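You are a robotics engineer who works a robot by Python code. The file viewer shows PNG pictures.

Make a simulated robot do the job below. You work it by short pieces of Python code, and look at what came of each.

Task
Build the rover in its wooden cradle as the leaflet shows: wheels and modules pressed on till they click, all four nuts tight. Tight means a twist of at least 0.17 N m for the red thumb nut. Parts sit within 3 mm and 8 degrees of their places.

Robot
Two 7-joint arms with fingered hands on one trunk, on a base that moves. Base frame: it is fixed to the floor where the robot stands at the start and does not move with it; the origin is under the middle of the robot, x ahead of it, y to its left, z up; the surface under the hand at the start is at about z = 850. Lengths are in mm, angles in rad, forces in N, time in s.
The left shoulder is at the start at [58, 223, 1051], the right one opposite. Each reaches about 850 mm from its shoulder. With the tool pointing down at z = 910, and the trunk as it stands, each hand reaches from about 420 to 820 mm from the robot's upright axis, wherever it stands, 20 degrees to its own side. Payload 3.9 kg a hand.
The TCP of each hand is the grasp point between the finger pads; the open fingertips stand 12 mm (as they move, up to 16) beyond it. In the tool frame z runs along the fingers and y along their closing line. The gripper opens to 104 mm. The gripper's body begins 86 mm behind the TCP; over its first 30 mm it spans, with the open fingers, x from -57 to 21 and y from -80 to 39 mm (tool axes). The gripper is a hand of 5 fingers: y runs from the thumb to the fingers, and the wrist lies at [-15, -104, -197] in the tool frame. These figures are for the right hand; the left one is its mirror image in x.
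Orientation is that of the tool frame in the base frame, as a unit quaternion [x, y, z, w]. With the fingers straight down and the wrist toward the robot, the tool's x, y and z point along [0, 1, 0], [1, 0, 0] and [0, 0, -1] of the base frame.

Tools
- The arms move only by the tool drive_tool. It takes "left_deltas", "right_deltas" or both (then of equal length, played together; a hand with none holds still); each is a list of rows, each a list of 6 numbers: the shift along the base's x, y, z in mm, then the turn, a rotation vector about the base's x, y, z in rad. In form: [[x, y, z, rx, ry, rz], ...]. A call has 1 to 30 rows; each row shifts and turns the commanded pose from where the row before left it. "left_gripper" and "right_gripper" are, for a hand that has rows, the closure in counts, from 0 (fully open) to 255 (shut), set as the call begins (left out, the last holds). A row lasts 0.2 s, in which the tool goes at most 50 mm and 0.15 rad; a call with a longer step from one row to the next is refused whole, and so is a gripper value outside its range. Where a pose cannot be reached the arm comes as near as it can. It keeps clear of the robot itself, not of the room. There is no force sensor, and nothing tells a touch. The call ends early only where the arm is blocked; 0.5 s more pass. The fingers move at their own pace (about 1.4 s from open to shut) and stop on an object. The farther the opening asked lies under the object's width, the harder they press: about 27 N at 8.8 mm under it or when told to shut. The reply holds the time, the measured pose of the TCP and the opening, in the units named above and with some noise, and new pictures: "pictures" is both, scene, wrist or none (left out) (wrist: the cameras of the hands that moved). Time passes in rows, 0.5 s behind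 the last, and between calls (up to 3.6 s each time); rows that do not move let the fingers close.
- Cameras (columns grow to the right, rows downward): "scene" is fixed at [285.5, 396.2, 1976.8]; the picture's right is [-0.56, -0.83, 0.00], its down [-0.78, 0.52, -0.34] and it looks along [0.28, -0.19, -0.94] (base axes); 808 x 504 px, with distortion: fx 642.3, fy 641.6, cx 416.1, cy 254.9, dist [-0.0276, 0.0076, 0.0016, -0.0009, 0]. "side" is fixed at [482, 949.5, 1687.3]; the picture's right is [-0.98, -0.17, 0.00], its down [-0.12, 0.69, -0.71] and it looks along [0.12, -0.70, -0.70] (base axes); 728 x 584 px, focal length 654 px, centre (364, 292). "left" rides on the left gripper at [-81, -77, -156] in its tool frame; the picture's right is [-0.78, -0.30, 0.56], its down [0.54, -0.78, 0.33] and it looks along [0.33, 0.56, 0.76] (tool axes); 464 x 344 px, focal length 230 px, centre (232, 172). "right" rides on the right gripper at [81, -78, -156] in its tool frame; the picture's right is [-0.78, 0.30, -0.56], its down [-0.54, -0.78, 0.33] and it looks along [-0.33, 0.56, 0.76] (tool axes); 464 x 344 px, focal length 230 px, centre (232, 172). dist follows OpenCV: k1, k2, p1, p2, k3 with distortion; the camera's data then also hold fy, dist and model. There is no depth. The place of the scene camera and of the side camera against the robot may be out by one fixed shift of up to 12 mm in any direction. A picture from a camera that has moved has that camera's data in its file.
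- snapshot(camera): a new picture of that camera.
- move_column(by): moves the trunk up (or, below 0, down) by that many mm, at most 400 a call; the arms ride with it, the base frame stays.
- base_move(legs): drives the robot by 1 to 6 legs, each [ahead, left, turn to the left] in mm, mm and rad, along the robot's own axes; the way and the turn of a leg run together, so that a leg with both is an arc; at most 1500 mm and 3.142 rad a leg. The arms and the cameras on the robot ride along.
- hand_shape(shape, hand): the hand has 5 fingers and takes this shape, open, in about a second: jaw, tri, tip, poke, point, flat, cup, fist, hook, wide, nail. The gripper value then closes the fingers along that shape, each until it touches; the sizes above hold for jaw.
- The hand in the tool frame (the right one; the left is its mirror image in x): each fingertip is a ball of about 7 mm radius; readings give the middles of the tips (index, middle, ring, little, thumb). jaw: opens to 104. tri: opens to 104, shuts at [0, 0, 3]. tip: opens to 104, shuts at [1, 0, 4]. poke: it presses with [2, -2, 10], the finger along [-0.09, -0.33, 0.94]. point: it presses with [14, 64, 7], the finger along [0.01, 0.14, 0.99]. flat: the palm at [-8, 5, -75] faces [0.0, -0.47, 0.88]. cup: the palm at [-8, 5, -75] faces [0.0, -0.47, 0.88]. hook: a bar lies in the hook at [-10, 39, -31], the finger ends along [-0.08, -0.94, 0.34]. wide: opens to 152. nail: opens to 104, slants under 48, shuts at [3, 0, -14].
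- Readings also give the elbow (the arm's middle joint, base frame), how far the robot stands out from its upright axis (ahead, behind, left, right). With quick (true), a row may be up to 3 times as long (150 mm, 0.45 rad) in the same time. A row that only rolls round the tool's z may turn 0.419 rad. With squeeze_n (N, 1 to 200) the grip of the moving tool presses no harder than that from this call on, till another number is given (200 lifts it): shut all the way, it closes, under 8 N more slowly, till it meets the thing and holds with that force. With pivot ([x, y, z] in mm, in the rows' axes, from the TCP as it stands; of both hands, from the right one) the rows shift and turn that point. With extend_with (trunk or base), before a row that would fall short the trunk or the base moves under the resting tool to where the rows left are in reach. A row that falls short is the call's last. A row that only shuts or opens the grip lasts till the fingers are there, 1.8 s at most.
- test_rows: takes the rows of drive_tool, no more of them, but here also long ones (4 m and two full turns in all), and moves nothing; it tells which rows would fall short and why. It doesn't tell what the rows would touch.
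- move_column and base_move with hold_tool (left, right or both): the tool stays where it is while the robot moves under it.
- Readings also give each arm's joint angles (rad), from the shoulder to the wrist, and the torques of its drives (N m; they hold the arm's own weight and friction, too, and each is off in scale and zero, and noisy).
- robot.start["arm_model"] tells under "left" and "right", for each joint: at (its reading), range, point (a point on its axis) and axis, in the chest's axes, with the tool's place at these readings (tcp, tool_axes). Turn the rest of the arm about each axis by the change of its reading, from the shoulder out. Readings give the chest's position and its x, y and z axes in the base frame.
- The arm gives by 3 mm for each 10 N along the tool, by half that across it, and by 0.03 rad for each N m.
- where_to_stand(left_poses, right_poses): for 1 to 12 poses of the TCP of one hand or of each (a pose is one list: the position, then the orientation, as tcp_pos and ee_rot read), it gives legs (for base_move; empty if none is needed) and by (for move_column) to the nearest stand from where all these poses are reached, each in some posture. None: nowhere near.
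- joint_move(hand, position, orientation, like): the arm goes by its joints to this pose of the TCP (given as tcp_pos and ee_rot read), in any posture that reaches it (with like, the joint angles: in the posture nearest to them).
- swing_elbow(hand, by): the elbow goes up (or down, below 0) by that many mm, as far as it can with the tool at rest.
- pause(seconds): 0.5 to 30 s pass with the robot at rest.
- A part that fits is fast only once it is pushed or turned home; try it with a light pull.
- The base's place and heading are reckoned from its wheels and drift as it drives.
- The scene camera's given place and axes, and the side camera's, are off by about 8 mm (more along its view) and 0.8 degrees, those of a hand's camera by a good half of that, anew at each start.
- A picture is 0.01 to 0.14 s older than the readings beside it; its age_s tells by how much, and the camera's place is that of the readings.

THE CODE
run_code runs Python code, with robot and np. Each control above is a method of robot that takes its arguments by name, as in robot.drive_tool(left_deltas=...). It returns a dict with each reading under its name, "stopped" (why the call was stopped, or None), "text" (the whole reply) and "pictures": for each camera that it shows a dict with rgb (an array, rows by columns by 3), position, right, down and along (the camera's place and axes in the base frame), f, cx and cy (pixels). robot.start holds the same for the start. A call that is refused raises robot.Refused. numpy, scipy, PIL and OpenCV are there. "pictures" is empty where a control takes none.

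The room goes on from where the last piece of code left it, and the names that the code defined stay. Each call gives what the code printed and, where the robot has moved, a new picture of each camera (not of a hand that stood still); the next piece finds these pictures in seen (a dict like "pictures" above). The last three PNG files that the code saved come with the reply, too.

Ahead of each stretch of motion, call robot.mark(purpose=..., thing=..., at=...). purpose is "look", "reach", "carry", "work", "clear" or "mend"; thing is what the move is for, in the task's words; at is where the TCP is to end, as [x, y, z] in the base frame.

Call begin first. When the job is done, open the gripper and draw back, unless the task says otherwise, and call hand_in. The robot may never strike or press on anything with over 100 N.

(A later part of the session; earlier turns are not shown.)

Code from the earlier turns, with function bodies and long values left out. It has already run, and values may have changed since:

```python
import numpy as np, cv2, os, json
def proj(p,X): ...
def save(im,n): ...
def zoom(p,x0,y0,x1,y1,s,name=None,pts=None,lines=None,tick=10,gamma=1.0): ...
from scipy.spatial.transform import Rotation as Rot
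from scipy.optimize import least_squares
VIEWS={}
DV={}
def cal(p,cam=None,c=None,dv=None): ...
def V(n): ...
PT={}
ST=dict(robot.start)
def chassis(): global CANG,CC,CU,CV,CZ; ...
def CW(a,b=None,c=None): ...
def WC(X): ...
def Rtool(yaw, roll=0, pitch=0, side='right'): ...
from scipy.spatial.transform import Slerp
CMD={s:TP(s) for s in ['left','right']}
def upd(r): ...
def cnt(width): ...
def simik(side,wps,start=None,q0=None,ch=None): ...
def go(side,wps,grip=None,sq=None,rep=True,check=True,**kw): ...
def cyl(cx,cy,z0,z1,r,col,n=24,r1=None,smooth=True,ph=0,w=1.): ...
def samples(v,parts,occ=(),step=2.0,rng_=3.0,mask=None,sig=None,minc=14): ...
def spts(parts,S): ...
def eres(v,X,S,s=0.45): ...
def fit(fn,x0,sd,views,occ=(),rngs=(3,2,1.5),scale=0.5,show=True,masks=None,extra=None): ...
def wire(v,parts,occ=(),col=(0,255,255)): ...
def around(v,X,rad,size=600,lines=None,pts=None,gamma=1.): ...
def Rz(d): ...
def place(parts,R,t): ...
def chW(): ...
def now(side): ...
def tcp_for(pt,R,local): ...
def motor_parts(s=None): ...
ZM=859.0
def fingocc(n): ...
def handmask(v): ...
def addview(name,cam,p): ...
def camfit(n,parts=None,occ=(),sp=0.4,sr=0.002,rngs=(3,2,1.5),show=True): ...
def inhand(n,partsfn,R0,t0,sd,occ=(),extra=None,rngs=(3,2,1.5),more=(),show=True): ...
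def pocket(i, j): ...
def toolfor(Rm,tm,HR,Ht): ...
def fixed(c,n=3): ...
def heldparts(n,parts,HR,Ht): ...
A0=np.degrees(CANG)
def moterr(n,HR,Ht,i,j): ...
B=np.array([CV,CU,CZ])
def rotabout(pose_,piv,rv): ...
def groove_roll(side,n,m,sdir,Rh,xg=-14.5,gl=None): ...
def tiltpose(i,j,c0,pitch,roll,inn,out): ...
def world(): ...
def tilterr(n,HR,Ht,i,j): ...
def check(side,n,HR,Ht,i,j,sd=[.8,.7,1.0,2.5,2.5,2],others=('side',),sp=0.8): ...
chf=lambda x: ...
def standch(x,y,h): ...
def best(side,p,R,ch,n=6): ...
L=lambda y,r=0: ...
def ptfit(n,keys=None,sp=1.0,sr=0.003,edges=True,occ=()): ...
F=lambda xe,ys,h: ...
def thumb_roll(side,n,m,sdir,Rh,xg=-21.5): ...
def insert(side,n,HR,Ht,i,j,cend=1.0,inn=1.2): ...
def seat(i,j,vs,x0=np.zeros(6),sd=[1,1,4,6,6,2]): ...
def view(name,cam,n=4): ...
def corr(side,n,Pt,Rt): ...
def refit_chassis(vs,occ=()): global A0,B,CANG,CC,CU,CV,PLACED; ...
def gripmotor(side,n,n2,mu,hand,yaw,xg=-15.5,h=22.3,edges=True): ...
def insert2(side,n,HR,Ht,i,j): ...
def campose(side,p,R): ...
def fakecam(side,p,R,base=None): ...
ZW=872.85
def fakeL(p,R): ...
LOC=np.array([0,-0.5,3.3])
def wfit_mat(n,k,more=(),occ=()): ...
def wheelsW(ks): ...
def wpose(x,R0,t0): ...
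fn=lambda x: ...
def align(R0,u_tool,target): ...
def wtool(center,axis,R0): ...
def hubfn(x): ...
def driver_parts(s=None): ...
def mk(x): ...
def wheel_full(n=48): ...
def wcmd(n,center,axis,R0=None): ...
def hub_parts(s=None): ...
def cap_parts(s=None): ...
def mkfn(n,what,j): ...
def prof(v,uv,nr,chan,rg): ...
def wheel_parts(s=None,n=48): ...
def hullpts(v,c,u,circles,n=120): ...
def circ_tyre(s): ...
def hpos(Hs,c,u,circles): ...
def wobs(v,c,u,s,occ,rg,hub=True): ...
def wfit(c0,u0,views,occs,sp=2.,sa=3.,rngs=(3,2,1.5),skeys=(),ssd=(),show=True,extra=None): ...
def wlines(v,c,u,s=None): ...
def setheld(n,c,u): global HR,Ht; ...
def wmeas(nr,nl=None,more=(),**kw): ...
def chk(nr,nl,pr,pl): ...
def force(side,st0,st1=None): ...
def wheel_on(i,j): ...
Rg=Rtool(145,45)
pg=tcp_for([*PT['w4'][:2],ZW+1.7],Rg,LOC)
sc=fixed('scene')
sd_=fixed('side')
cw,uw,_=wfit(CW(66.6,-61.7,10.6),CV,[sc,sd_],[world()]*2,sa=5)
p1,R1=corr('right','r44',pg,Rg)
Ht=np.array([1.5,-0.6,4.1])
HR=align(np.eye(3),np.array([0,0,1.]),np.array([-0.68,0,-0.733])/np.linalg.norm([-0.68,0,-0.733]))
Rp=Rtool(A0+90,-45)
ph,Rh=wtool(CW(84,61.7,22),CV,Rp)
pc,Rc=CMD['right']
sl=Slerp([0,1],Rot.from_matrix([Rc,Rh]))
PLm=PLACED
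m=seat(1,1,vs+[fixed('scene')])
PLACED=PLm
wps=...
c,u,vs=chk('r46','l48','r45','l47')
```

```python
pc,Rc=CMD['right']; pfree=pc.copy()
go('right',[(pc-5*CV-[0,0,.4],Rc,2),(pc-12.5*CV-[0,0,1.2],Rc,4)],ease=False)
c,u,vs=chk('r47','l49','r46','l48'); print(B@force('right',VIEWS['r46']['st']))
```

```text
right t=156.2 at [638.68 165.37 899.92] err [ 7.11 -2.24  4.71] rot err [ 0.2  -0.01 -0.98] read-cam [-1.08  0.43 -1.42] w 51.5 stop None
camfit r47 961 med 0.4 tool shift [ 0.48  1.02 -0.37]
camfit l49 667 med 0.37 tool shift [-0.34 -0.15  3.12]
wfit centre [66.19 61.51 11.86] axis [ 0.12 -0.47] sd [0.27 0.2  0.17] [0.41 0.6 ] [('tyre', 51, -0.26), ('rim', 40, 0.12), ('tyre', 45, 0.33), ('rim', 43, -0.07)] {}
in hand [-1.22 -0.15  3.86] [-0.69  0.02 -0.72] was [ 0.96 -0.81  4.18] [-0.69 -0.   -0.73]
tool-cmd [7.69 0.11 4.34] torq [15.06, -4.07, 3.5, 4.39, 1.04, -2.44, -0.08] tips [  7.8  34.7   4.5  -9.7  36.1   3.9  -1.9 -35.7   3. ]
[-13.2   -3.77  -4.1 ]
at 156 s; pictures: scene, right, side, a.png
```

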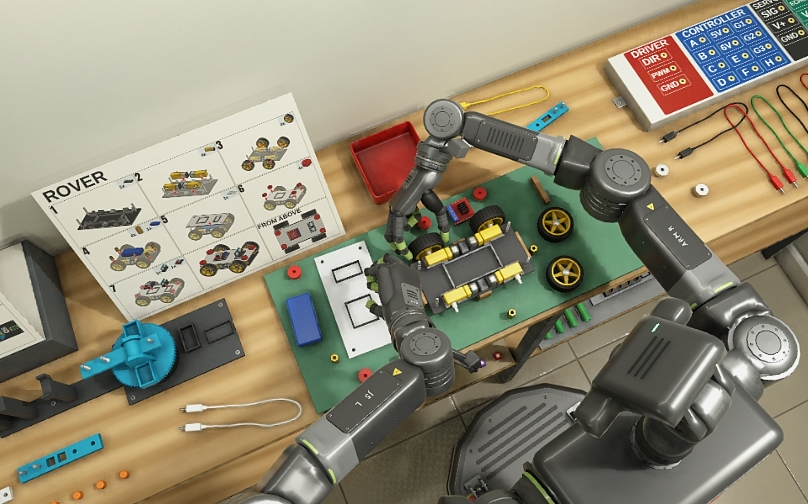

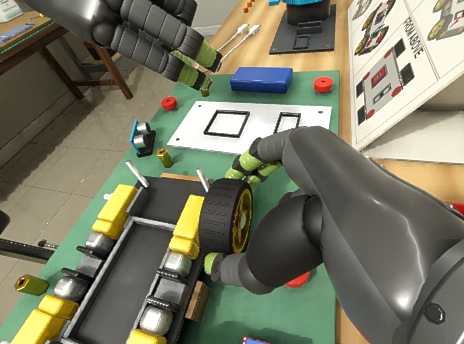

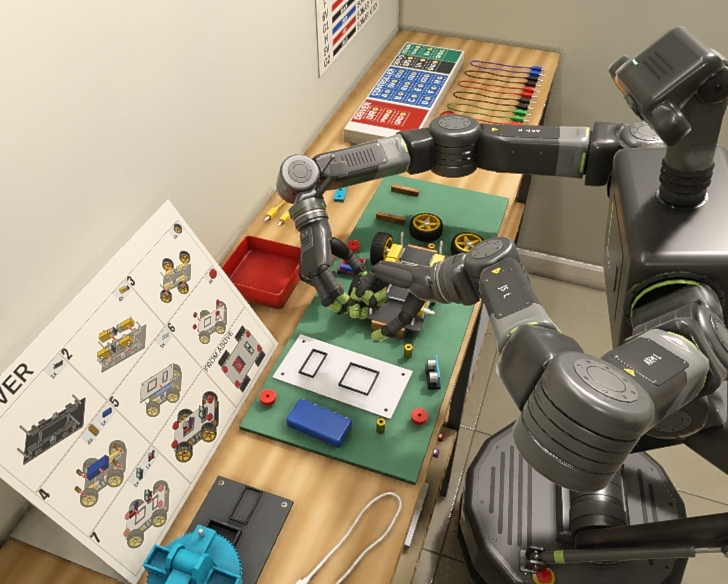

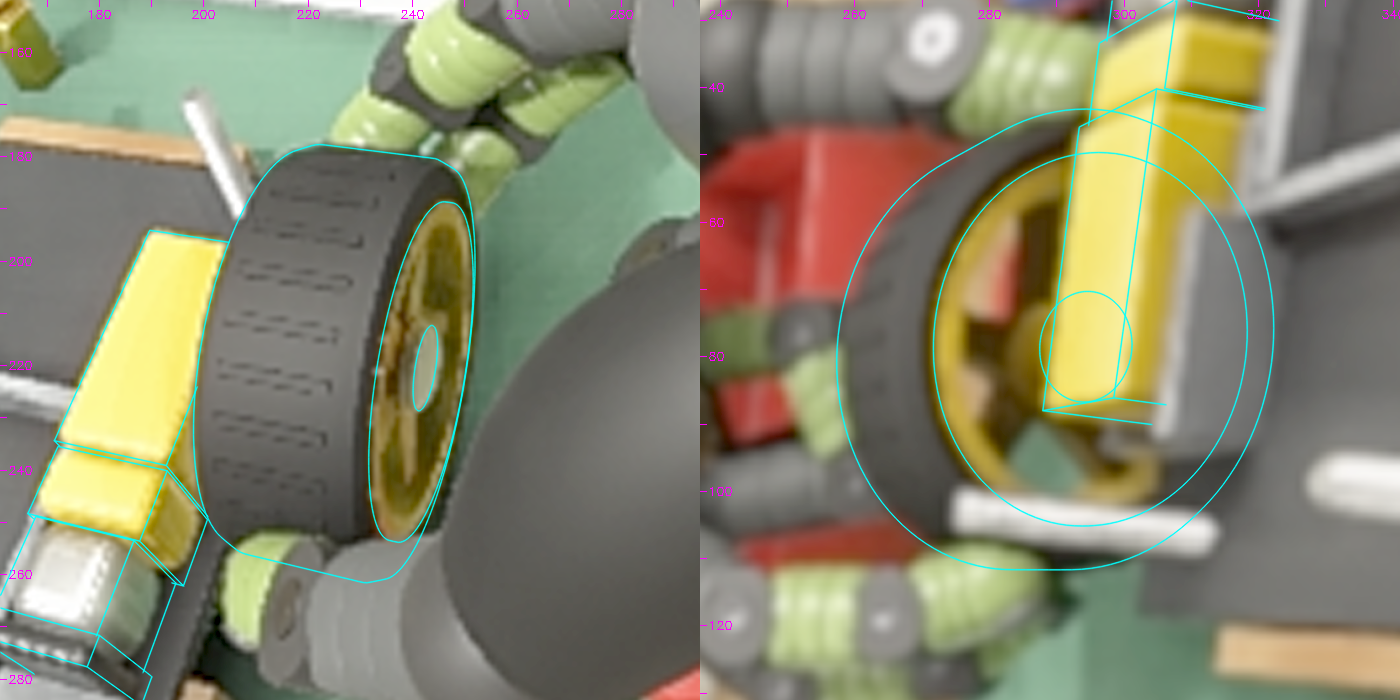

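```python
go('right',[(pfree-3*CV-[0,0,.5],Rc,2),(pfree+3*CV-[0,0,.3],Rc,2)],ease=False)
c,u,vs=chk('r48','l50','r46','l48'); print(B@force('right',VIEWS['r46']['st']))
# plan for the near wheels
for st in [(0,0,0),(20,50,0),(40,60,0),(0,100,0),(-30,60,0),(50,0,0.2),(30,120,-0.2)]:
    ch=standch(st[0],st[1],np.degrees(st[2])); print(st)
    for nm,p,R in [('w1',[460,-15,875],Rtool(20,-30)),('w2',[546,-61,875],Rtool(20,-30)),('NR',CW(-82,-61.7,11),Rtool(A0+90,60)),('NL',CW(-82,61.7,11),Rtool(A0+90,60))]:
        print('   ',nm,best('right',p,R,ch))
```

```text
right t=157.5 at [644.   165.84 896.83] err [-2.83  0.91  0.73] rot err [ 0.17  0.43 -0.12] read-cam [-0.9  -2.34  1.57] w 51.6 stop None
camfit r48 972 med 0.4 tool shift [-0.66  0.56 -0.46]
camfit l50 672 med 0.49 tool shift [-3.05 -0.13  1.26]
wfit centre [68.76 61.13  9.36] axis [ 1.58 -4.76] sd [0.38 0.3  0.28] [1.04 0.88] [('tyre', 15, -0.59), ('rim', 23, 0.84), ('tyre', 40, 0.19), ('rim', 45, -0.12), ('hub', 3, 1.09)] {}
in hand [ 0.29 -1.21  4.53] [-0.73  0.02 -0.68] was [-1.22 -0.15  3.86] [-0.69  0.02 -0.72]
tool-cmd [-3.69  0.85  0.27] torq [20.49, 1.28, 4.11, -0.77, 0.23, 0.93, -0.23] tips [  7.8  34.7   4.5  -7.1  35.6   3.8   3.7 -36.5   3.5]
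[ 6.5   0.05 -1.38]
(0, 0, 0)
    w1 m0.41 [ 1.3  0.7 -1.1  2.1  1.1 -1.1  1.1] el z 943
    w2 m0.74 [ 1.4  0.7 -1.1  1.8  1.3 -1.   0.8] el z 963
    NR m0.31 [ 2.4 -0.  -2.2  2.2  0.4 -1.1  1.1] el z 1231
    NL m0.29 [ 1.9 -0.1 -1.8  1.8  0.4 -1.2  0.5] el z 1095
(20, 50, 0)
    w1 m0.32 [ 2.3  0.9 -2.2  2.2  1.2 -0.4  1.4] el z 1154
    w2 m0.66 [ 1.8  1.  -1.6  1.9  1.6 -0.7  0.7] el z 1052
    NR m0.14 [ 1.8  0.4 -1.8  2.4  0.3 -1.4  0.4] el z 1065
    NL m0.42 [ 1.9  0.  -1.8  2.   0.4 -1.3  0.5] el z 1092
(40, 60, 0)
    w1 m0.24 [ 2.3  0.9 -2.3  2.3  1.2 -0.4  1.4] el z 1149
    w2 m0.58 [ 1.3  1.  -1.1  1.9  1.4 -1.   0.7] el z 974
    NR m0.07 [ 1.9  0.4 -1.9  2.4  0.3 -1.4  0.6] el z 1099
    NL m0.43 [ 1.9  0.  -1.8  2.1  0.4 -1.4  0.6] el z 1095
(0, 100, 0)
    w1 m0.40 [ 1.8  1.1 -1.6  2.1  1.5 -0.7  0.9] el z 1053
    w2 m0.77 [ 1.3  1.  -1.1  1.7  1.6 -1.   0.5] el z 980
    NR m0.11 [ 1.9  0.6 -1.9  2.4  0.2 -1.2  0.5] el z 1088
    NL m0.43 [ 1.9  0.2 -1.9  2.1  0.4 -1.2  0.5] el z 1102
(-30, 60, 0)
    w1 m0.51 [ 1.8  0.9 -1.7  2.   1.4 -0.7  1. ] el z 1058
    w2 m0.88 [ 1.4  0.8 -1.1  1.6  1.5 -1.   0.5] el z 974
    NR m0.27 [ 1.1  0.4 -1.1  2.2  0.2 -1.3 -0.3] el z 881
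    NL m0.50 [ 1.8  0.1 -1.8  1.9  0.4 -1.2  0.4] el z 1079
(50, 0, 0.2)
    w1 m0.07 [ 2.3  1.  -2.3  2.4  0.9 -0.6  1.8] el z 1138
    w2 m0.36 [ 1.8  1.2 -1.6  2.1  1.3 -0.7  1.1] el z 1053
    NR m0.06 [ 1.9  0.3 -1.9  2.5  0.3 -1.6  0.7] el z 1104
    NL m0.41 [ 1.9  0.  -1.9  2.   0.5 -1.5  0.7] el z 1108
(30, 120, -0.2)
    w1 m0.46 [ 1.3  0.8 -1.1  2.1  1.4 -1.   0.8] el z 962
    w2 m0.85 [ 1.4  0.7 -1.1  1.7  1.6 -1.   0.4] el z 970
    NR m0.14 [ 2.3  0.2 -2.3  2.4  0.1 -1.   1. ] el z 1209
    NL m0.44 [ 1.2  0.  -1.3  2.1  0.2 -1.4 -0.3] el z 878
at 158 s; pictures: scene, right, side, a.png
```

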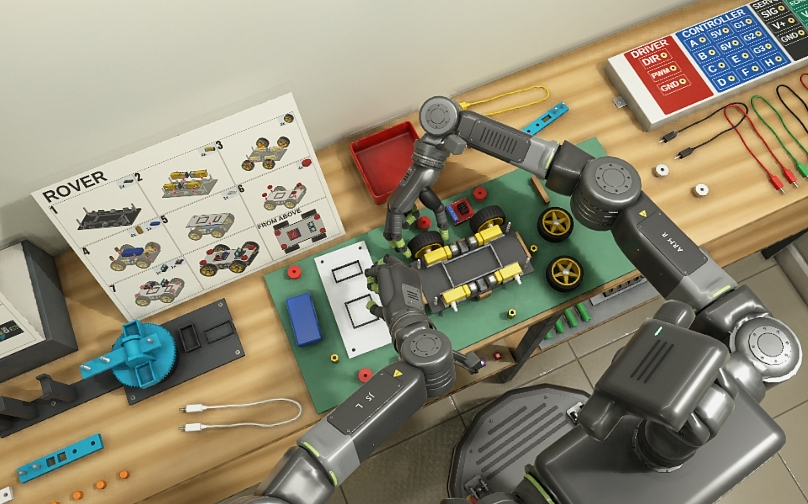

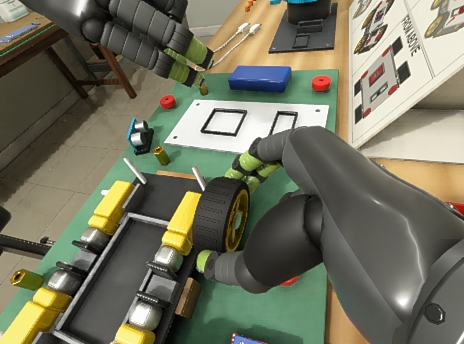

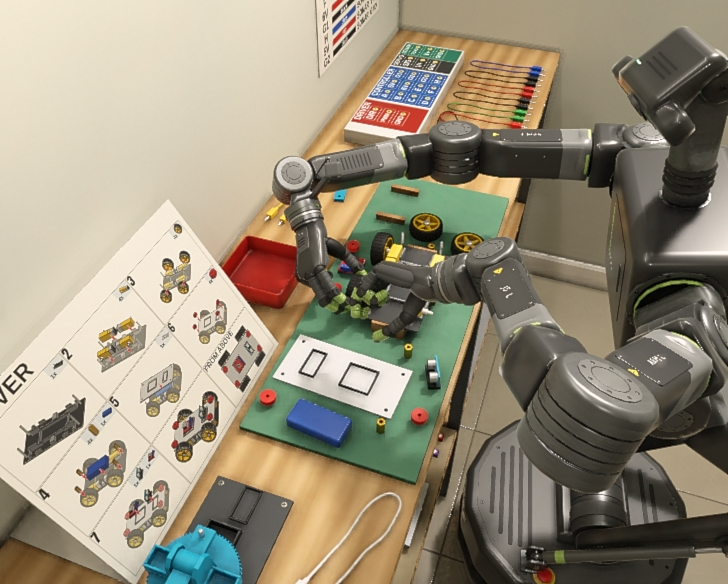

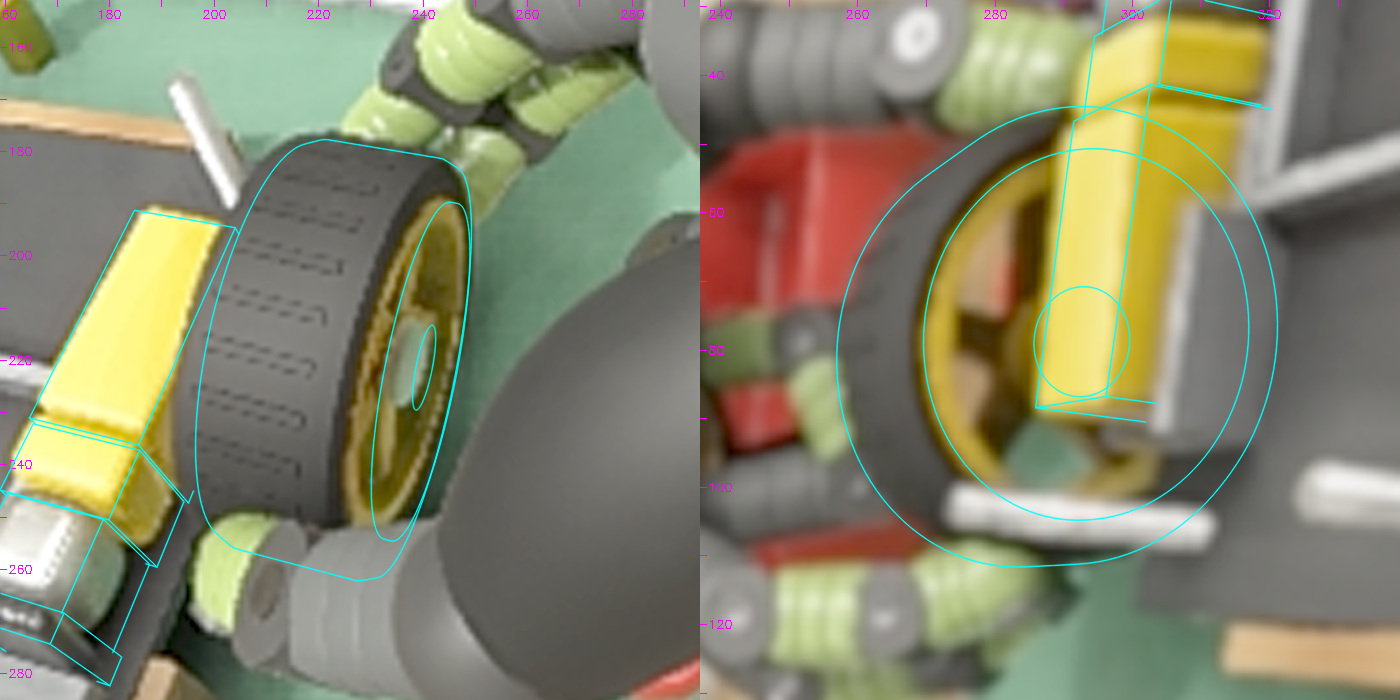

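```python
Ht=np.array([2.5,-0.6,5.0]); HR=align(np.eye(3),np.array([0,0,1.]),np.array([-0.68,0,-0.733])/np.linalg.norm([-0.68,0,-0.733]))
c,u,vs=wmeas('r48','l50',rngs=(4,3,2,1.5))
save(np.hstack([around(v,c,55,700,lines=wlines(v,c,u),gamma=.6) for v in vs]),'a.png')
print(ST['robot x, y, heading'],ST['stands out'])
for st in [(0,20,0),(-20,40,0),(-40,40,0),(-20,0,0)]:
    ch=standch(st[0],st[1],np.degrees(st[2])); print(st)
    q=np.array(ST['right_joint angles']); b0=np.r_[ST['robot x, y, heading'][:2],0]; sh=np.array([st[0],st[1],0])-b0
    start=(CMD['right'][0]+[14,0,55]+sh,CMD['right'][1])
    Rg=Rtool(20,-38); Rq=Rtool(A0+90,52)
    simik('right',[(np.array([460,-15,940.]),Rg),(np.array([460,-15,875.]),Rg),(np.array([470,20,960.]),Rtool(50,10)),(CW(-82,-61.7,40),Rq),(CW(-82,-61.7,11),Rq),(CW(-56,-61.7,11),Rq),(CW(-90,-61.7,70),Rq),(np.array([546,-61,940.]),Rg),(np.array([546,-61,875.]),Rg),(np.array([500,60,990.]),Rtool(50,10)),(CW(-82,61.7,40),Rq),(CW(-82,61.7,11),Rq)],start=start,q0=q,ch=ch)
```

```text
camfit r48 962 med 0.41 tool shift [-0.68  0.59 -0.41]
camfit l50 674 med 0.47 tool shift [-3.08 -0.13  1.25]
wfit centre [67.13 60.9  10.68] axis [-1.43 -2.97] sd [0.18 0.2  0.16] [0.4  0.41] [('tyre', 57, -0.25), ('rim', 51, 0.14), ('tyre', 36, 0.38), ('rim', 44, -0.04), ('hub', 3, 1.12)] {}
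in hand [ 2.32 -1.42  4.86] [-0.71 -0.04 -0.7 ] was [ 2.5 -0.6  5. ] [-0.68  0.   -0.73]
[123.7, 121.3, 0.001] [715.0, 424.0, 538.0, 290.0]
(0, 20, 0)
[460. -15. 940.] q [ 2.1   0.88 -1.89  2.09  1.58 -0.55  1.14] err 0.0 0.000 elbow [ 268. -442. 1124.] wrist [ 407. -176. 1086.]
[460. -15. 875.] q [ 1.98  0.87 -1.96  2.09  1.33 -0.45  1.26] err 0.0 0.000 elbow [ 279. -440. 1097.] wrist [ 407. -176. 1021.]
[470.  20. 960.] q [ 2.35  0.47 -1.92  1.98  1.51 -0.87  0.68] err 0.1 0.000 elbow [ 307. -333. 1219.] wrist [ 388.  -48. 1157.]
[470.  71. 924.] q [ 2.3   0.25 -2.06  2.22  0.57 -0.98  0.81] err 0.0 0.000 elbow [ 335. -265. 1214.] wrist [ 308.   -7. 1057.]
[470.  71. 895.] q [ 2.22  0.23 -2.09  2.22  0.47 -1.02  0.85] err 0.0 0.000 elbow [ 348. -259. 1192.] wrist [ 308.   -7. 1028.]
[496.  66. 895.] q [ 2.22  0.26 -2.11  2.15  0.47 -0.94  0.81] err 0.0 0.000 elbow [ 347. -268. 1190.] wrist [ 334.  -11. 1028.]
[462.  72. 954.] q [ 2.39  0.26 -2.02  2.23  0.68 -0.95  0.78] err 0.0 0.000 elbow [ 318. -267. 1239.] wrist [ 300.   -5. 1087.]
[546. -61. 940.] q [ 2.06  0.85 -1.9   1.74  2.03 -0.59  0.57] err 0.0 0.000 elbow [ 279. -434. 1118.] wrist [ 493. -222. 1086.]
[546. -61. 875.] q [ 1.94  0.84 -1.95  1.74  1.97 -0.46  0.54] err 0.0 0.000 elbow [ 287. -432. 1091.] wrist [ 493. -222. 1021.]
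[500.  60. 990.] q [ 2.42  0.31 -1.96  1.77  1.7  -0.83  0.56] err 0.0 0.000 elbow [ 308. -284. 1246.] wrist [ 418.   -8. 1187.]
[491. 192. 924.] q [ 2.38 -0.16 -2.09  1.83  0.74 -0.84  0.9 ] err 0.0 0.000 elbow [ 320. -131. 1235.] wrist [ 329.  115. 1057.]
[491. 192. 895.] q [ 2.31 -0.19 -2.12  1.82  0.66 -0.87  0.95] err 0.0 0.000 elbow [ 331. -124. 1215.] wrist [ 329.  115. 1028.]
(-20, 40, 0)
[460. -15. 940.] q [ 2.04  0.92 -1.83  2.01  1.69 -0.59  0.97] err 0.0 0.000 elbow [ 244. -430. 1111.] wrist [ 407. -176. 1086.]
[460. -15. 875.] q [ 1.93  0.91 -1.91  2.01  1.51 -0.46  1.02] err 0.0 0.000 elbow [ 252. -428. 1087.] wrist [ 407. -176. 1021.]
[470.  20. 960.] q [ 2.29  0.53 -1.87  1.94  1.51 -0.91  0.57] err 0.1 0.000 elbow [ 290. -331. 1198.] wrist [ 388.  -48. 1157.]
[470.  71. 924.] q [ 2.22  0.36 -2.02  2.2   0.56 -0.95  0.67] err 0.0 0.000 elbow [ 319. -280. 1188.] wrist [ 308.   -7. 1057.]
[470.  71. 895.] q [ 2.14  0.35 -2.05  2.2   0.46 -0.99  0.71] err 0.0 0.000 elbow [ 330. -276. 1166.] wrist [ 308.   -7. 1028.]
[496.  66. 895.] q [ 2.14  0.37 -2.07  2.12  0.47 -0.9   0.67] err 0.0 0.000 elbow [ 328. -282. 1164.] wrist [ 334.  -11. 1028.]
[462.  72. 954.] q [ 2.31  0.36 -1.99  2.21  0.67 -0.94  0.65] err 0.0 0.000 elbow [ 305. -281. 1213.] wrist [ 300.   -5. 1087.]
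[546. -61. 940.] q [ 1.99  0.85 -1.82  1.64  2.08 -0.66  0.46] err 0.0 0.000 elbow [ 261. -416. 1104.] wrist [ 493. -222. 1086.]
[546. -61. 875.] q [ 1.87  0.85 -1.86  1.64  2.05 -0.54  0.4 ] err 0.0 0.000 elbow [ 266. -415. 1077.] wrist [ 493. -222. 1021.]
[500.  60. 990.] q [ 2.36  0.37 -1.93  1.73  1.69 -0.86  0.47] err 0.0 0.000 elbow [ 295. -282. 1228.] wrist [ 418.   -8. 1187.]
[491. 192. 924.] q [ 2.31 -0.07 -2.07  1.83  0.71 -0.84  0.81] err 0.0 0.000 elbow [ 317. -142. 1218.] wrist [ 329.  115. 1057.]
[491. 192. 895.] q [ 2.24 -0.09 -2.1   1.83  0.62 -0.87  0.85] err 0.0 0.000 elbow [ 327. -136. 1198.] wrist [ 329.  115. 1028.]
(-40, 40, 0)
[460. -15. 940.] q [ 2.02  0.88 -1.82  1.93  1.75 -0.6   0.89] err 0.0 0.000 elbow [ 233. -423. 1109.] wrist [ 407. -176. 1086.]
[460. -15. 875.] q [ 1.92  0.87 -1.9   1.93  1.61 -0.47  0.92] err 0.0 0.000 elbow [ 240. -420. 1085.] wrist [ 407. -176. 1021.]
[470.  20. 960.] q [ 2.26  0.52 -1.87  1.87  1.54 -0.9   0.51] err 0.1 0.000 elbow [ 275. -327. 1193.] wrist [ 388.  -48. 1157.]
[470.  71. 924.] q [ 2.2   0.37 -2.01  2.14  0.57 -0.91  0.61] err 0.0 0.000 elbow [ 301. -283. 1181.] wrist [ 308.   -7. 1057.]
[470.  71. 895.] q [ 2.12  0.36 -2.04  2.13  0.47 -0.93  0.65] err 0.0 0.000 elbow [ 311. -280. 1159.] wrist [ 308.   -7. 1028.]
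[496.  66. 895.] q [ 2.12  0.37 -2.05  2.06  0.48 -0.85  0.61] err 0.0 0.000 elbow [ 310. -285. 1157.] wrist [ 334.  -11. 1028.]
[462.  72. 954.] q [ 2.28  0.37 -1.99  2.15  0.68 -0.89  0.59] err 0.0 0.000 elbow [ 288. -284. 1205.] wrist [ 300.   -5. 1087.]
[546. -61. 940.] q [ 1.96  0.81 -1.8   1.55  2.12 -0.69  0.4 ] err 0.0 0.000 elbow [ 252. -405. 1100.] wrist [ 493. -222. 1086.]
[546. -61. 875.] q [ 1.84  0.81 -1.82  1.55  2.09 -0.58  0.34] err 0.0 0.000 elbow [ 257. -405. 1071.] wrist [ 493. -222. 1021.]
[500.  60. 990.] q [ 2.33  0.35 -1.92  1.65  1.71 -0.86  0.4 ] err 0.0 0.000 elbow [ 282. -276. 1221.] wrist [ 418.   -8. 1187.]
[491. 192. 924.] q [ 2.28 -0.06 -2.08  1.77  0.71 -0.8   0.75] err 0.0 0.000 elbow [ 302. -145. 1211.] wrist [ 329.  115. 1057.]
[491. 192. 895.] q [ 2.21 -0.07 -2.1   1.77  0.63 -0.83  0.8 ] err 0.0 0.000 elbow [ 312. -141. 1190.] wrist [ 329.  115. 1028.]
(-20, 0, 0)
[460. -15. 940.] q [ 2.11  0.79 -1.92  2.    1.6  -0.52  1.14] err 0.0 0.000 elbow [ 267. -440. 1135.] wrist [ 407. -176. 1086.]
[460. -15. 875.] q [ 2.    0.77 -1.99  2.    1.35 -0.41  1.28] err 0.0 0.000 elbow [ 279. -437. 1107.] wrist [ 407. -176. 1021.]
[470.  20. 960.] q [ 2.36  0.39 -1.96  1.88  1.56 -0.83  0.65] err 0.1 0.000 elbow [ 294. -327. 1226.] wrist [ 388.  -48. 1157.]
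[470.  71. 924.] q [ 2.32  0.18 -2.09  2.11  0.59 -0.91  0.82] err 0.0 0.000 elbow [ 315. -262. 1221.] wrist [ 308.   -7. 1057.]
[470.  71. 895.] q [ 2.24  0.16 -2.12  2.11  0.5  -0.95  0.86] err 0.0 0.000 elbow [ 328. -256. 1199.] wrist [ 308.   -7. 1028.]
[496.  66. 895.] q [ 2.23  0.18 -2.14  2.04  0.49 -0.87  0.83] err 0.0 0.000 elbow [ 329. -264. 1196.] wrist [ 334.  -11. 1028.]
[462.  72. 954.] q [ 2.41  0.18 -2.06  2.13  0.69 -0.88  0.8 ] err 0.0 0.000 elbow [ 298. -264. 1246.] wrist [ 300.   -5. 1087.]
[546. -61. 940.] q [ 2.05  0.76 -1.91  1.65  2.06 -0.58  0.56] err 0.0 0.000 elbow [ 278. -433. 1121.] wrist [ 493. -222. 1086.]
[546. -61. 875.] q [ 1.94  0.75 -1.95  1.65  2.01 -0.46  0.52] err 0.0 0.000 elbow [ 286. -431. 1093.] wrist [ 493. -222. 1021.]
[500.  60. 990.] q [ 2.41  0.23 -1.98  1.65  1.75 -0.8   0.51] err 0.0 0.000 elbow [ 296. -279. 1245.] wrist [ 418.   -8. 1187.]
[491. 192. 924.] q [ 2.38 -0.23 -2.13  1.7   0.79 -0.76  0.87] err 0.0 0.000 elbow [ 296. -131. 1231.] wrist [ 329.  115. 1057.]
[491. 192. 895.] q [ 2.31 -0.24 -2.15  1.7   0.7  -0.8   0.92] err 0.0 0.000 elbow [ 307. -126. 1211.] wrist [ 329.  115. 1028.]
at 158 s; pictures: a.png
```

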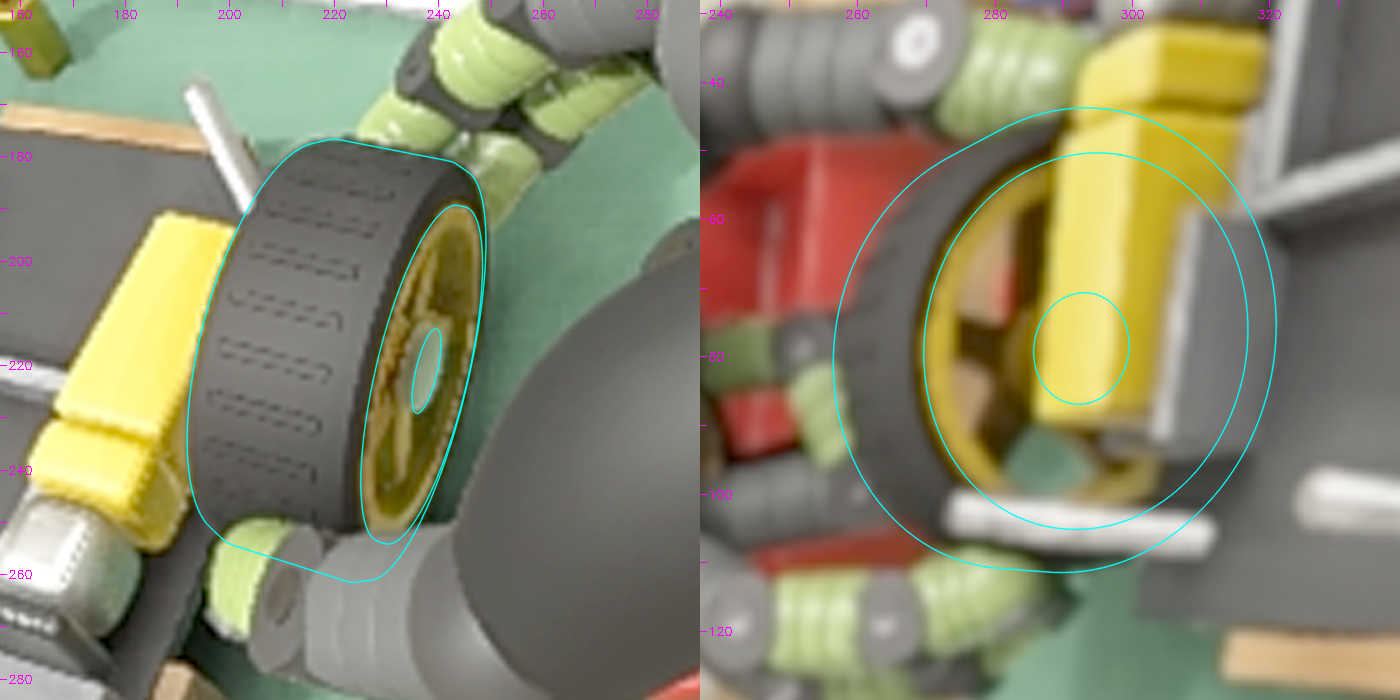

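```python
def nearviews(X,maxd=330,need=True):
    out=[]; X=np.array(X,float)
    for n in VIEWS:
        if VIEWS[n]['cam'] not in('left','right') or (need and n not in DV): continue
        v_=V(n); d=(X-v_['position'])@v_['along']
        if 40<d<maxd:
            u=proj(v_,X)[0]
            if 18<u[0]<446 and 18<u[1]<326 and not handmask(v_)[int(u[1])-10:int(u[1])+10,int(u[0])-10:int(u[0])+10].any(): out.append((round(d),n))
    return sorted(out)
rows=[]
NV={}
for k in('s1','s2','s3','s4'):
    nv=nearviews(PT[k]-[0,0,10],400); print(k,nv[:14]); sel=[]
    for d,n in nv:
        if all(np.linalg.norm(V(n)['position']-V(m_)['position'])>45 for m_ in sel): sel.append(n)
    NV[k]=sel[:5]; ims=[around(V(n),PT[k]-[0,0,11],20,280,gamma=.8) for n in NV[k]]
    rows.append(np.hstack(ims+[np.zeros((280,280,3),np.uint8)]*(5-len(ims))))
print(NV); save(np.vstack(rows),'a.png')
```

```text
s1 [(197, 'l34'), (214, 'l33'), (246, 'r25'), (263, 'r24'), (267, 'r23'), (271, 'r22'), (277, 'r21'), (343, 'l32'), (365, 'l21'), (369, 'r46'), (369, 'r47'), (369, 'r48'), (382, 'r45')]
s2 [(159, 'l49'), (160, 'r25'), (162, 'l50'), (163, 'l47'), (163, 'l48'), (164, 'l46'), (176, 'r24'), (178, 'r12'), (179, 'r23'), (181, 'r11'), (183, 'r10'), (183, 'r13'), (183, 'r22'), (184, 'r9')]
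s3 [(171, 'r18'), (171, 'r19'), (177, 'r17'), (203, 'r20'), (210, 'r47'), (212, 'r46'), (213, 'r48'), (217, 'r7'), (224, 'r45'), (263, 'r1'), (279, 'r41'), (279, 'r42'), (280, 'r2'), (280, 'r40')]
s4 [(162, 'r6'), (170, 'r5'), (182, 'r3'), (198, 'r41'), (199, 'r4'), (199, 'r40'), (199, 'r42'), (200, 'r43'), (201, 'r39'), (204, 'r38'), (207, 'r29'), (213, 'r27'), (223, 'r30'), (227, 'r31')]
{'s1': ['l34', 'r25', 'r21', 'l32', 'l21'], 's2': ['l49', 'r25', 'r12', 'r21', 'l33'], 's3': ['r18', 'r47', 'r7', 'r1', 'r41'], 's4': ['r6', 'r41', 'r4', 'r29', 'r2']}
at 158 s; pictures: a.png
```

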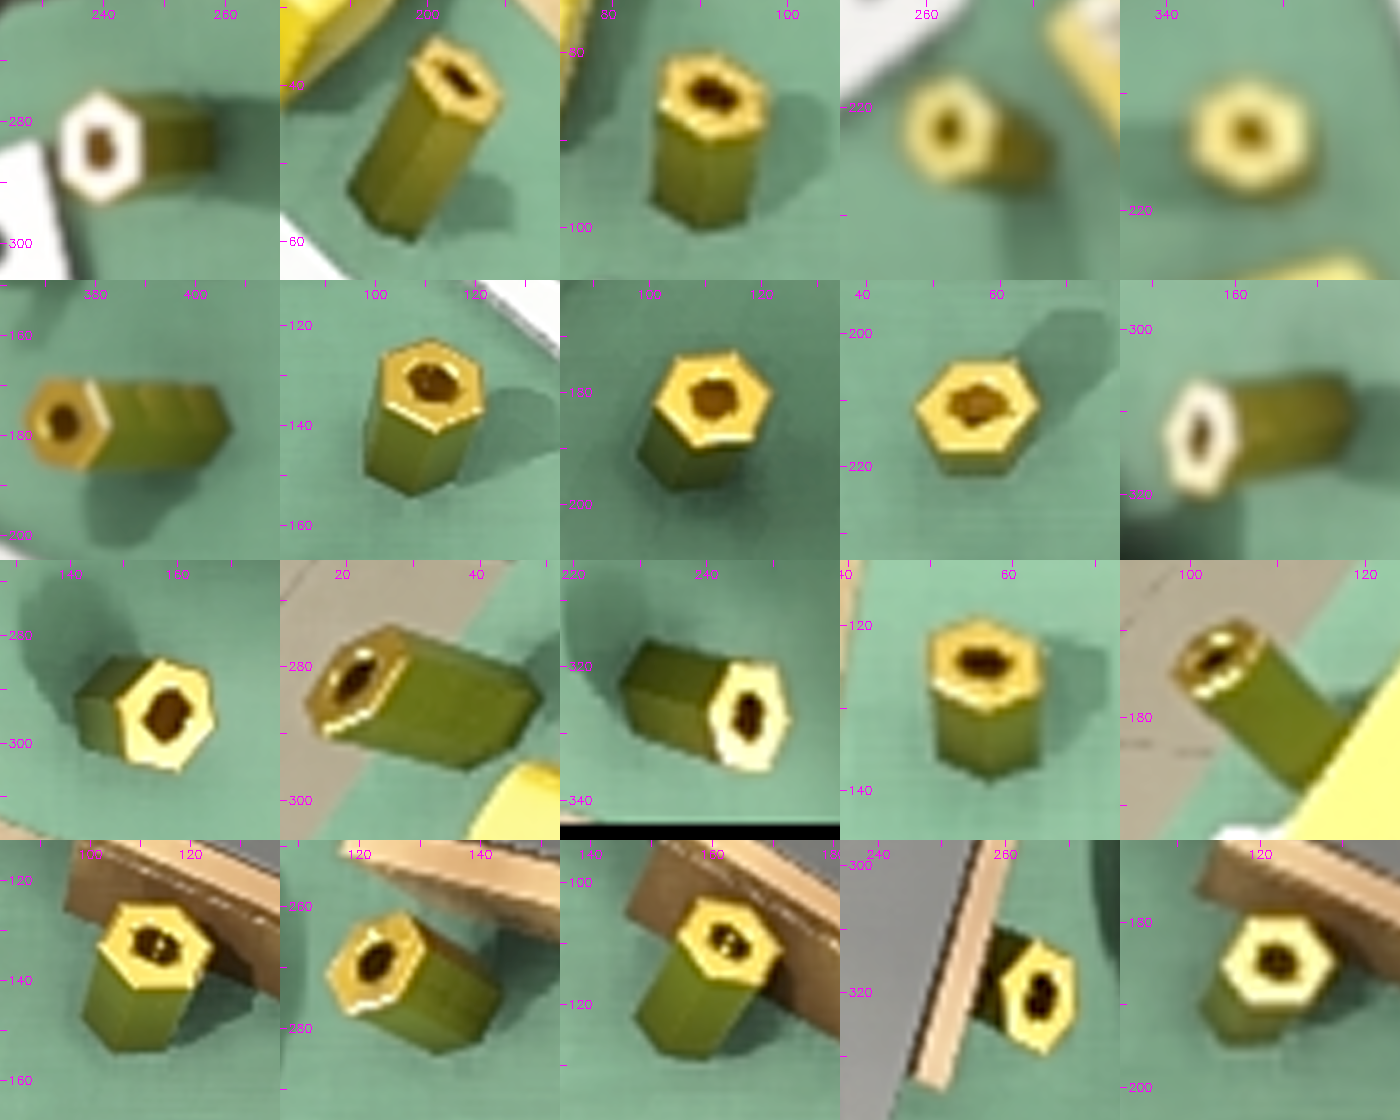

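```python
BR=(120,125,35); BT=(290,250,110)
SS_=dict(R=7.5,H=25.,rb=2.8)
def spacer_parts(s=None):
    s=s or SS_   # z=0 at the foot; flats face +-y
    return [cyl(0,0,0,s['H']-.02,s['R'],BR,6,smooth=False),cyl(0,0,s['H']-.02,s['H'],s['R'],BT,6,smooth=False),cyl(0,0,s['H'],s['H']+.02,s['rb'],(70,35,5),16)]
SP={}
for k in('s1','s2','s3','s4'):
    vs=[V(n) for n in NV[k] if n not in('l49','r47','r41')]; best_=None
    for a0 in(0,15,30,45):
        fn=lambda x:place(spacer_parts(dict(R=x[4],H=x[5],rb=x[6])),Rz(x[3]),x[:3])
        x=fit(fn,[*PT[k][:2],ZM,a0,7.5,25,2.8],[1,1,1,15,.5,1,.5],vs,occ=chW(),rngs=(2.5,2,1.5),show=False)
        pp=fn(x); sc_=0
        for v in vs:
            S=samples(v,pp,chW(),rng_=1.5)
            if S and len(S['K']): sc_+=np.sum(np.exp(-((((proj(v,spts(pp,S))-S['uv'])*S['n']).sum(1))/0.35)**2))
        if best_ is None or sc_>best_[0]: best_=(sc_,x)
    x=best_[1]; SP[k]=x; print(k,x,'flat normal',(x[3]+90)%60)
rows=[]
for k in SP:
    x=SP[k]; ims=[around(V(n),PT[k]-[0,0,11],20,280,gamma=.8,lines=wire(V(n),fn(x))) for n in NV[k]]; rows.append(np.hstack(ims))
save(np.vstack(rows),'a.png')
```

```text
s1 [558.35 406.79 859.81  28.99   6.94  22.99   2.5 ] flat normal 58.98747608280101
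s2 [537.77 258.97 859.23  58.96   6.72  23.29   2.93] flat normal 28.960582306117743
s3 [453.68 107.6  859.15  31.96   6.7   23.91   2.85] flat normal 1.9564438494623886
s4 [529.04   3.91 859.79  19.8    7.03  23.04   2.9 ] flat normal 49.80229017018513
at 158 s; pictures: a.png
```

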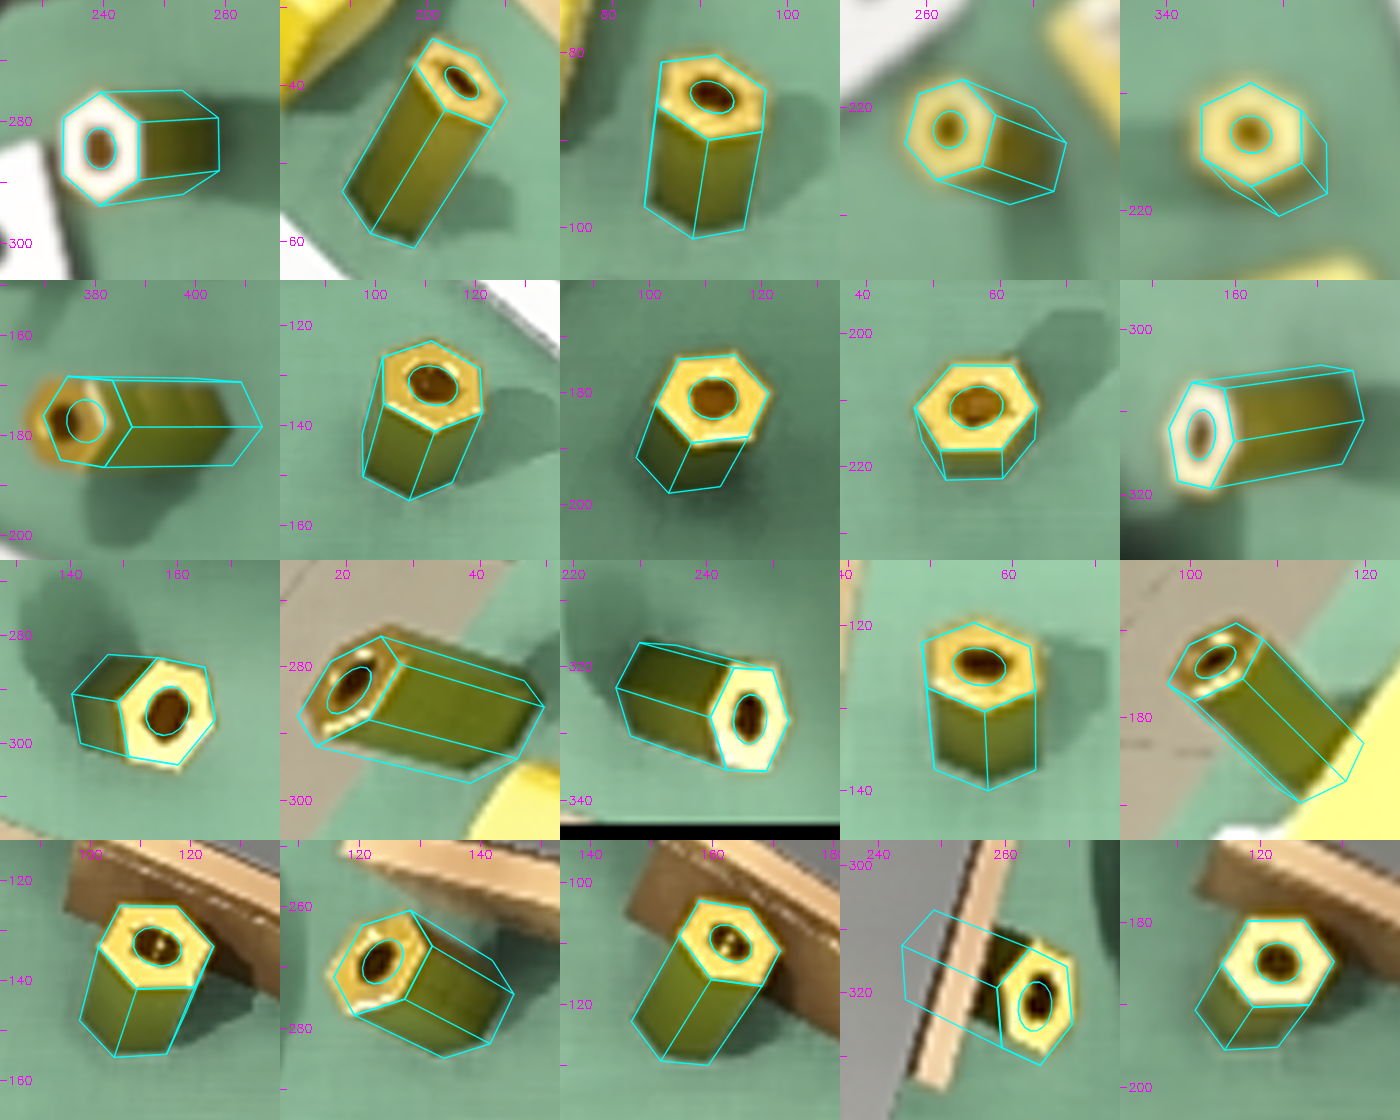

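```python
SS_.update(R=6.9,H=23.,rb=2.9); ZM2=859.8
pc,Rc=CMD['right']; p0=pc-5*CV
robot.mark(purpose='clear',thing='wheel',at=(p0+[0,0,65]).round().tolist())
go('right',[(p0,Rc,1)],rep=False)
go('right',[(p0+[0,0,1],Rc,2.5),(p0+5*CV+[0,0,14],Rc,1.2),(p0+4*CV+[0,0,68],Rc,1.6)],grip=cnt(84),ease=False)
view('r49','right'); DV['r49']=DV['r45'].copy()
Rg=Rtool(18,-38); pg=tcp_for([*PT['w1'][:2],ZW+1.2],Rg,LOC)
robot.mark(purpose='reach',thing='wheel',at=pg.round().tolist())
pre={s:now(s) for s in('left','right')}
r=upd(robot.base_move(legs=[[-134,-91,0]])); print(r['stopped'],ST['robot x, y, heading'])
for s in('left','right'):
    p,R=now(s); pc,Rc=CMD[s]; CMD[s]=(pc+p-pre[s][0],R@pre[s][1].T@Rc); print(s,p)
sc=fixed('scene'); sd_=fixed('side')
view('r50','right'); view('l51','left')
```

```text
right t=161.0 at [645.53 165.38 965.04] err [-0.32  0.28  0.93] rot err [ 0.15  0.1  -0.37] read-cam [ 0.07 -1.08 -0.44] w 85.2 stop None
None [-9.1, 27.1, 0.004]
left [463.07 200.37 961.9 ]
right [510.72  73.39 965.49]
at 163 s; pictures: scene, right, left, side
```

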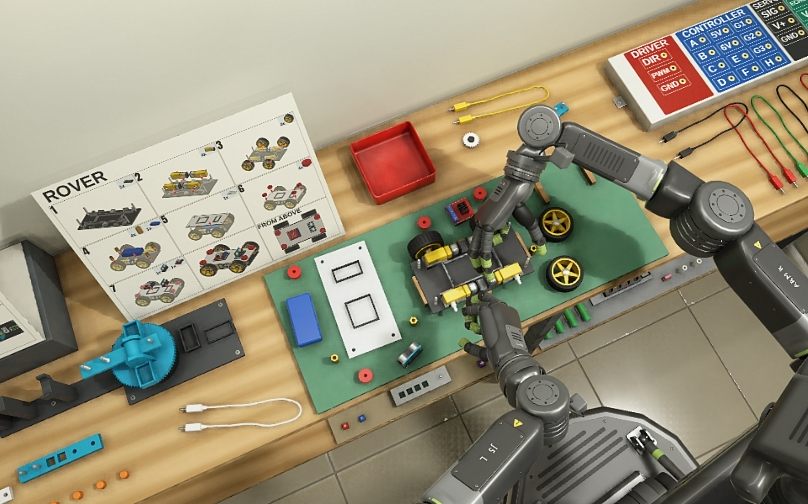

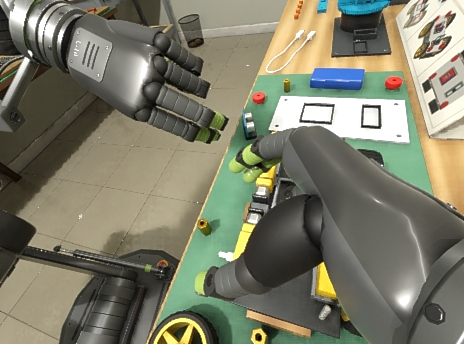

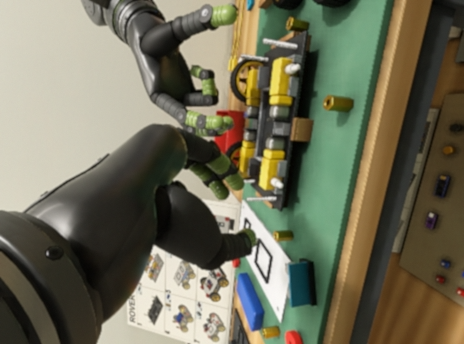

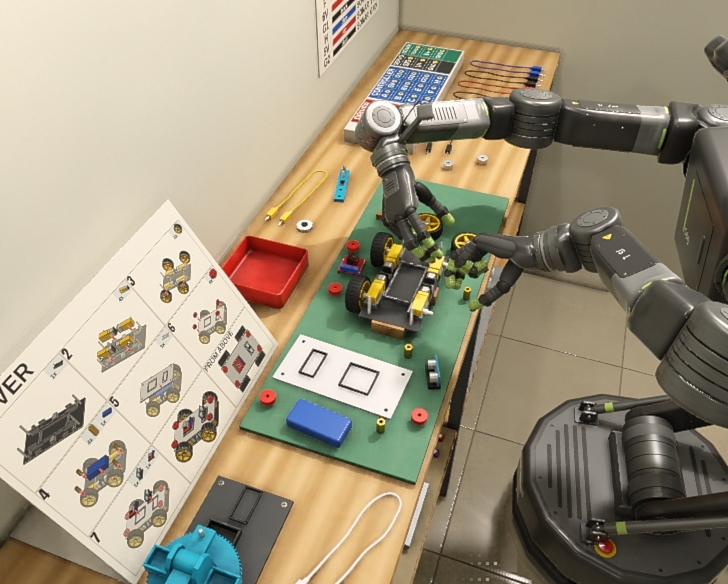

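```python
MOT=PLACED[:24]; PLACED=list(MOT)
refit_chassis([sc],occ=wheel_on(1,-1)+wheel_on(1,1)); MOT=PLACED[:24]
WH={}
def wheel_at(c,u): return place(wheel_parts(n=24),align(np.eye(3),np.array([0,0,1.]),u),c)
for j in(-1,1):
    cw,uw,_=wfit(CW(66.6,j*61.7,10),CV-0.08*CZ,[sc,sd_],[chW()+MOT]*2,sa=5); WH[(1,j)]=wheel_at(cw,uw)
PLACED=MOT+WH[(1,-1)]+WH[(1,1)]
def spacersW(ks): return [p for k in ks for p in place(spacer_parts(),Rz(SP[k][3]),[*SP[k][:2],ZM2])]
STAND=np.zeros(3); O_=np.array([550,100,0.])
def standfix(q,S=None):
    S=STAND if S is None else S; D=Rz(S[2]); q=dict(q); q['position']=D@(q['position']-O_)+O_+[S[0],S[1],0]
    for k in('right','down','along'): q[k]=D@q[k]
    return q
def fitstand(ns,parts,x0=(0,0,0),rngs=(8,5,3,2)):
    x=np.array(x0,float); sd=np.array([8,8,1.])
    vv=lambda n,x:cal(standfix(VIEWS[n],x))
    for rg in rngs:
        Ss=[samples(vv(n,x),parts,rng_=rg,mask=handmask(V(n))) for n in ns]
        so=least_squares(lambda y:np.concatenate([0.4*eres(vv(n,y*sd),spts(parts,S),S,s=0.45*max(1,rg/2)) for n,S in zip(ns,Ss)]+[y]),x/sd,method='lm'); x=so.x*sd
    print('stand',x); return x
parts=world()+spacersW(['s1','s2','s3','s4'])+wheelsW(['w1','w2'])
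xa=fitstand(['r50'],parts); xb=fitstand(['l51'],parts)
save(np.hstack([zoom(cal(standfix(VIEWS[n],x_)),130,0,400,344,2.6,lines=wire(cal(standfix(VIEWS[n],x_)),parts)) for n,x_ in(('r50',xa),('l51',xb))]),'a.png')
```

```text
fit [-0.11  0.15 -0.38] sd [0.13 0.15 0.12] [(523, 0.25)]
chassis [561.27 117.66 884.16] -10.339186742094718
wfit centre [ 66.32 -60.63   9.65] axis [-0.87 -6.7 ] sd [0.65 0.94 1.05] [1.09 1.66] [('tyre', 31, -0.12), ('tyre', 93, 0.11), ('rim', 67, -0.12)] {}
wfit centre [66.39 61.67  9.49] axis [-0.18 -6.01] sd [0.59 0.5  1.03] [1.02 1.59] [('tyre', 76, 0.13), ('rim', 71, 0.01), ('tyre', 72, 0.13), ('rim', 67, -0.14)] {}
stand [-0.38  2.85  0.2 ]
stand [0.26 2.08 0.09]
at 163 s; pictures: a.png
```

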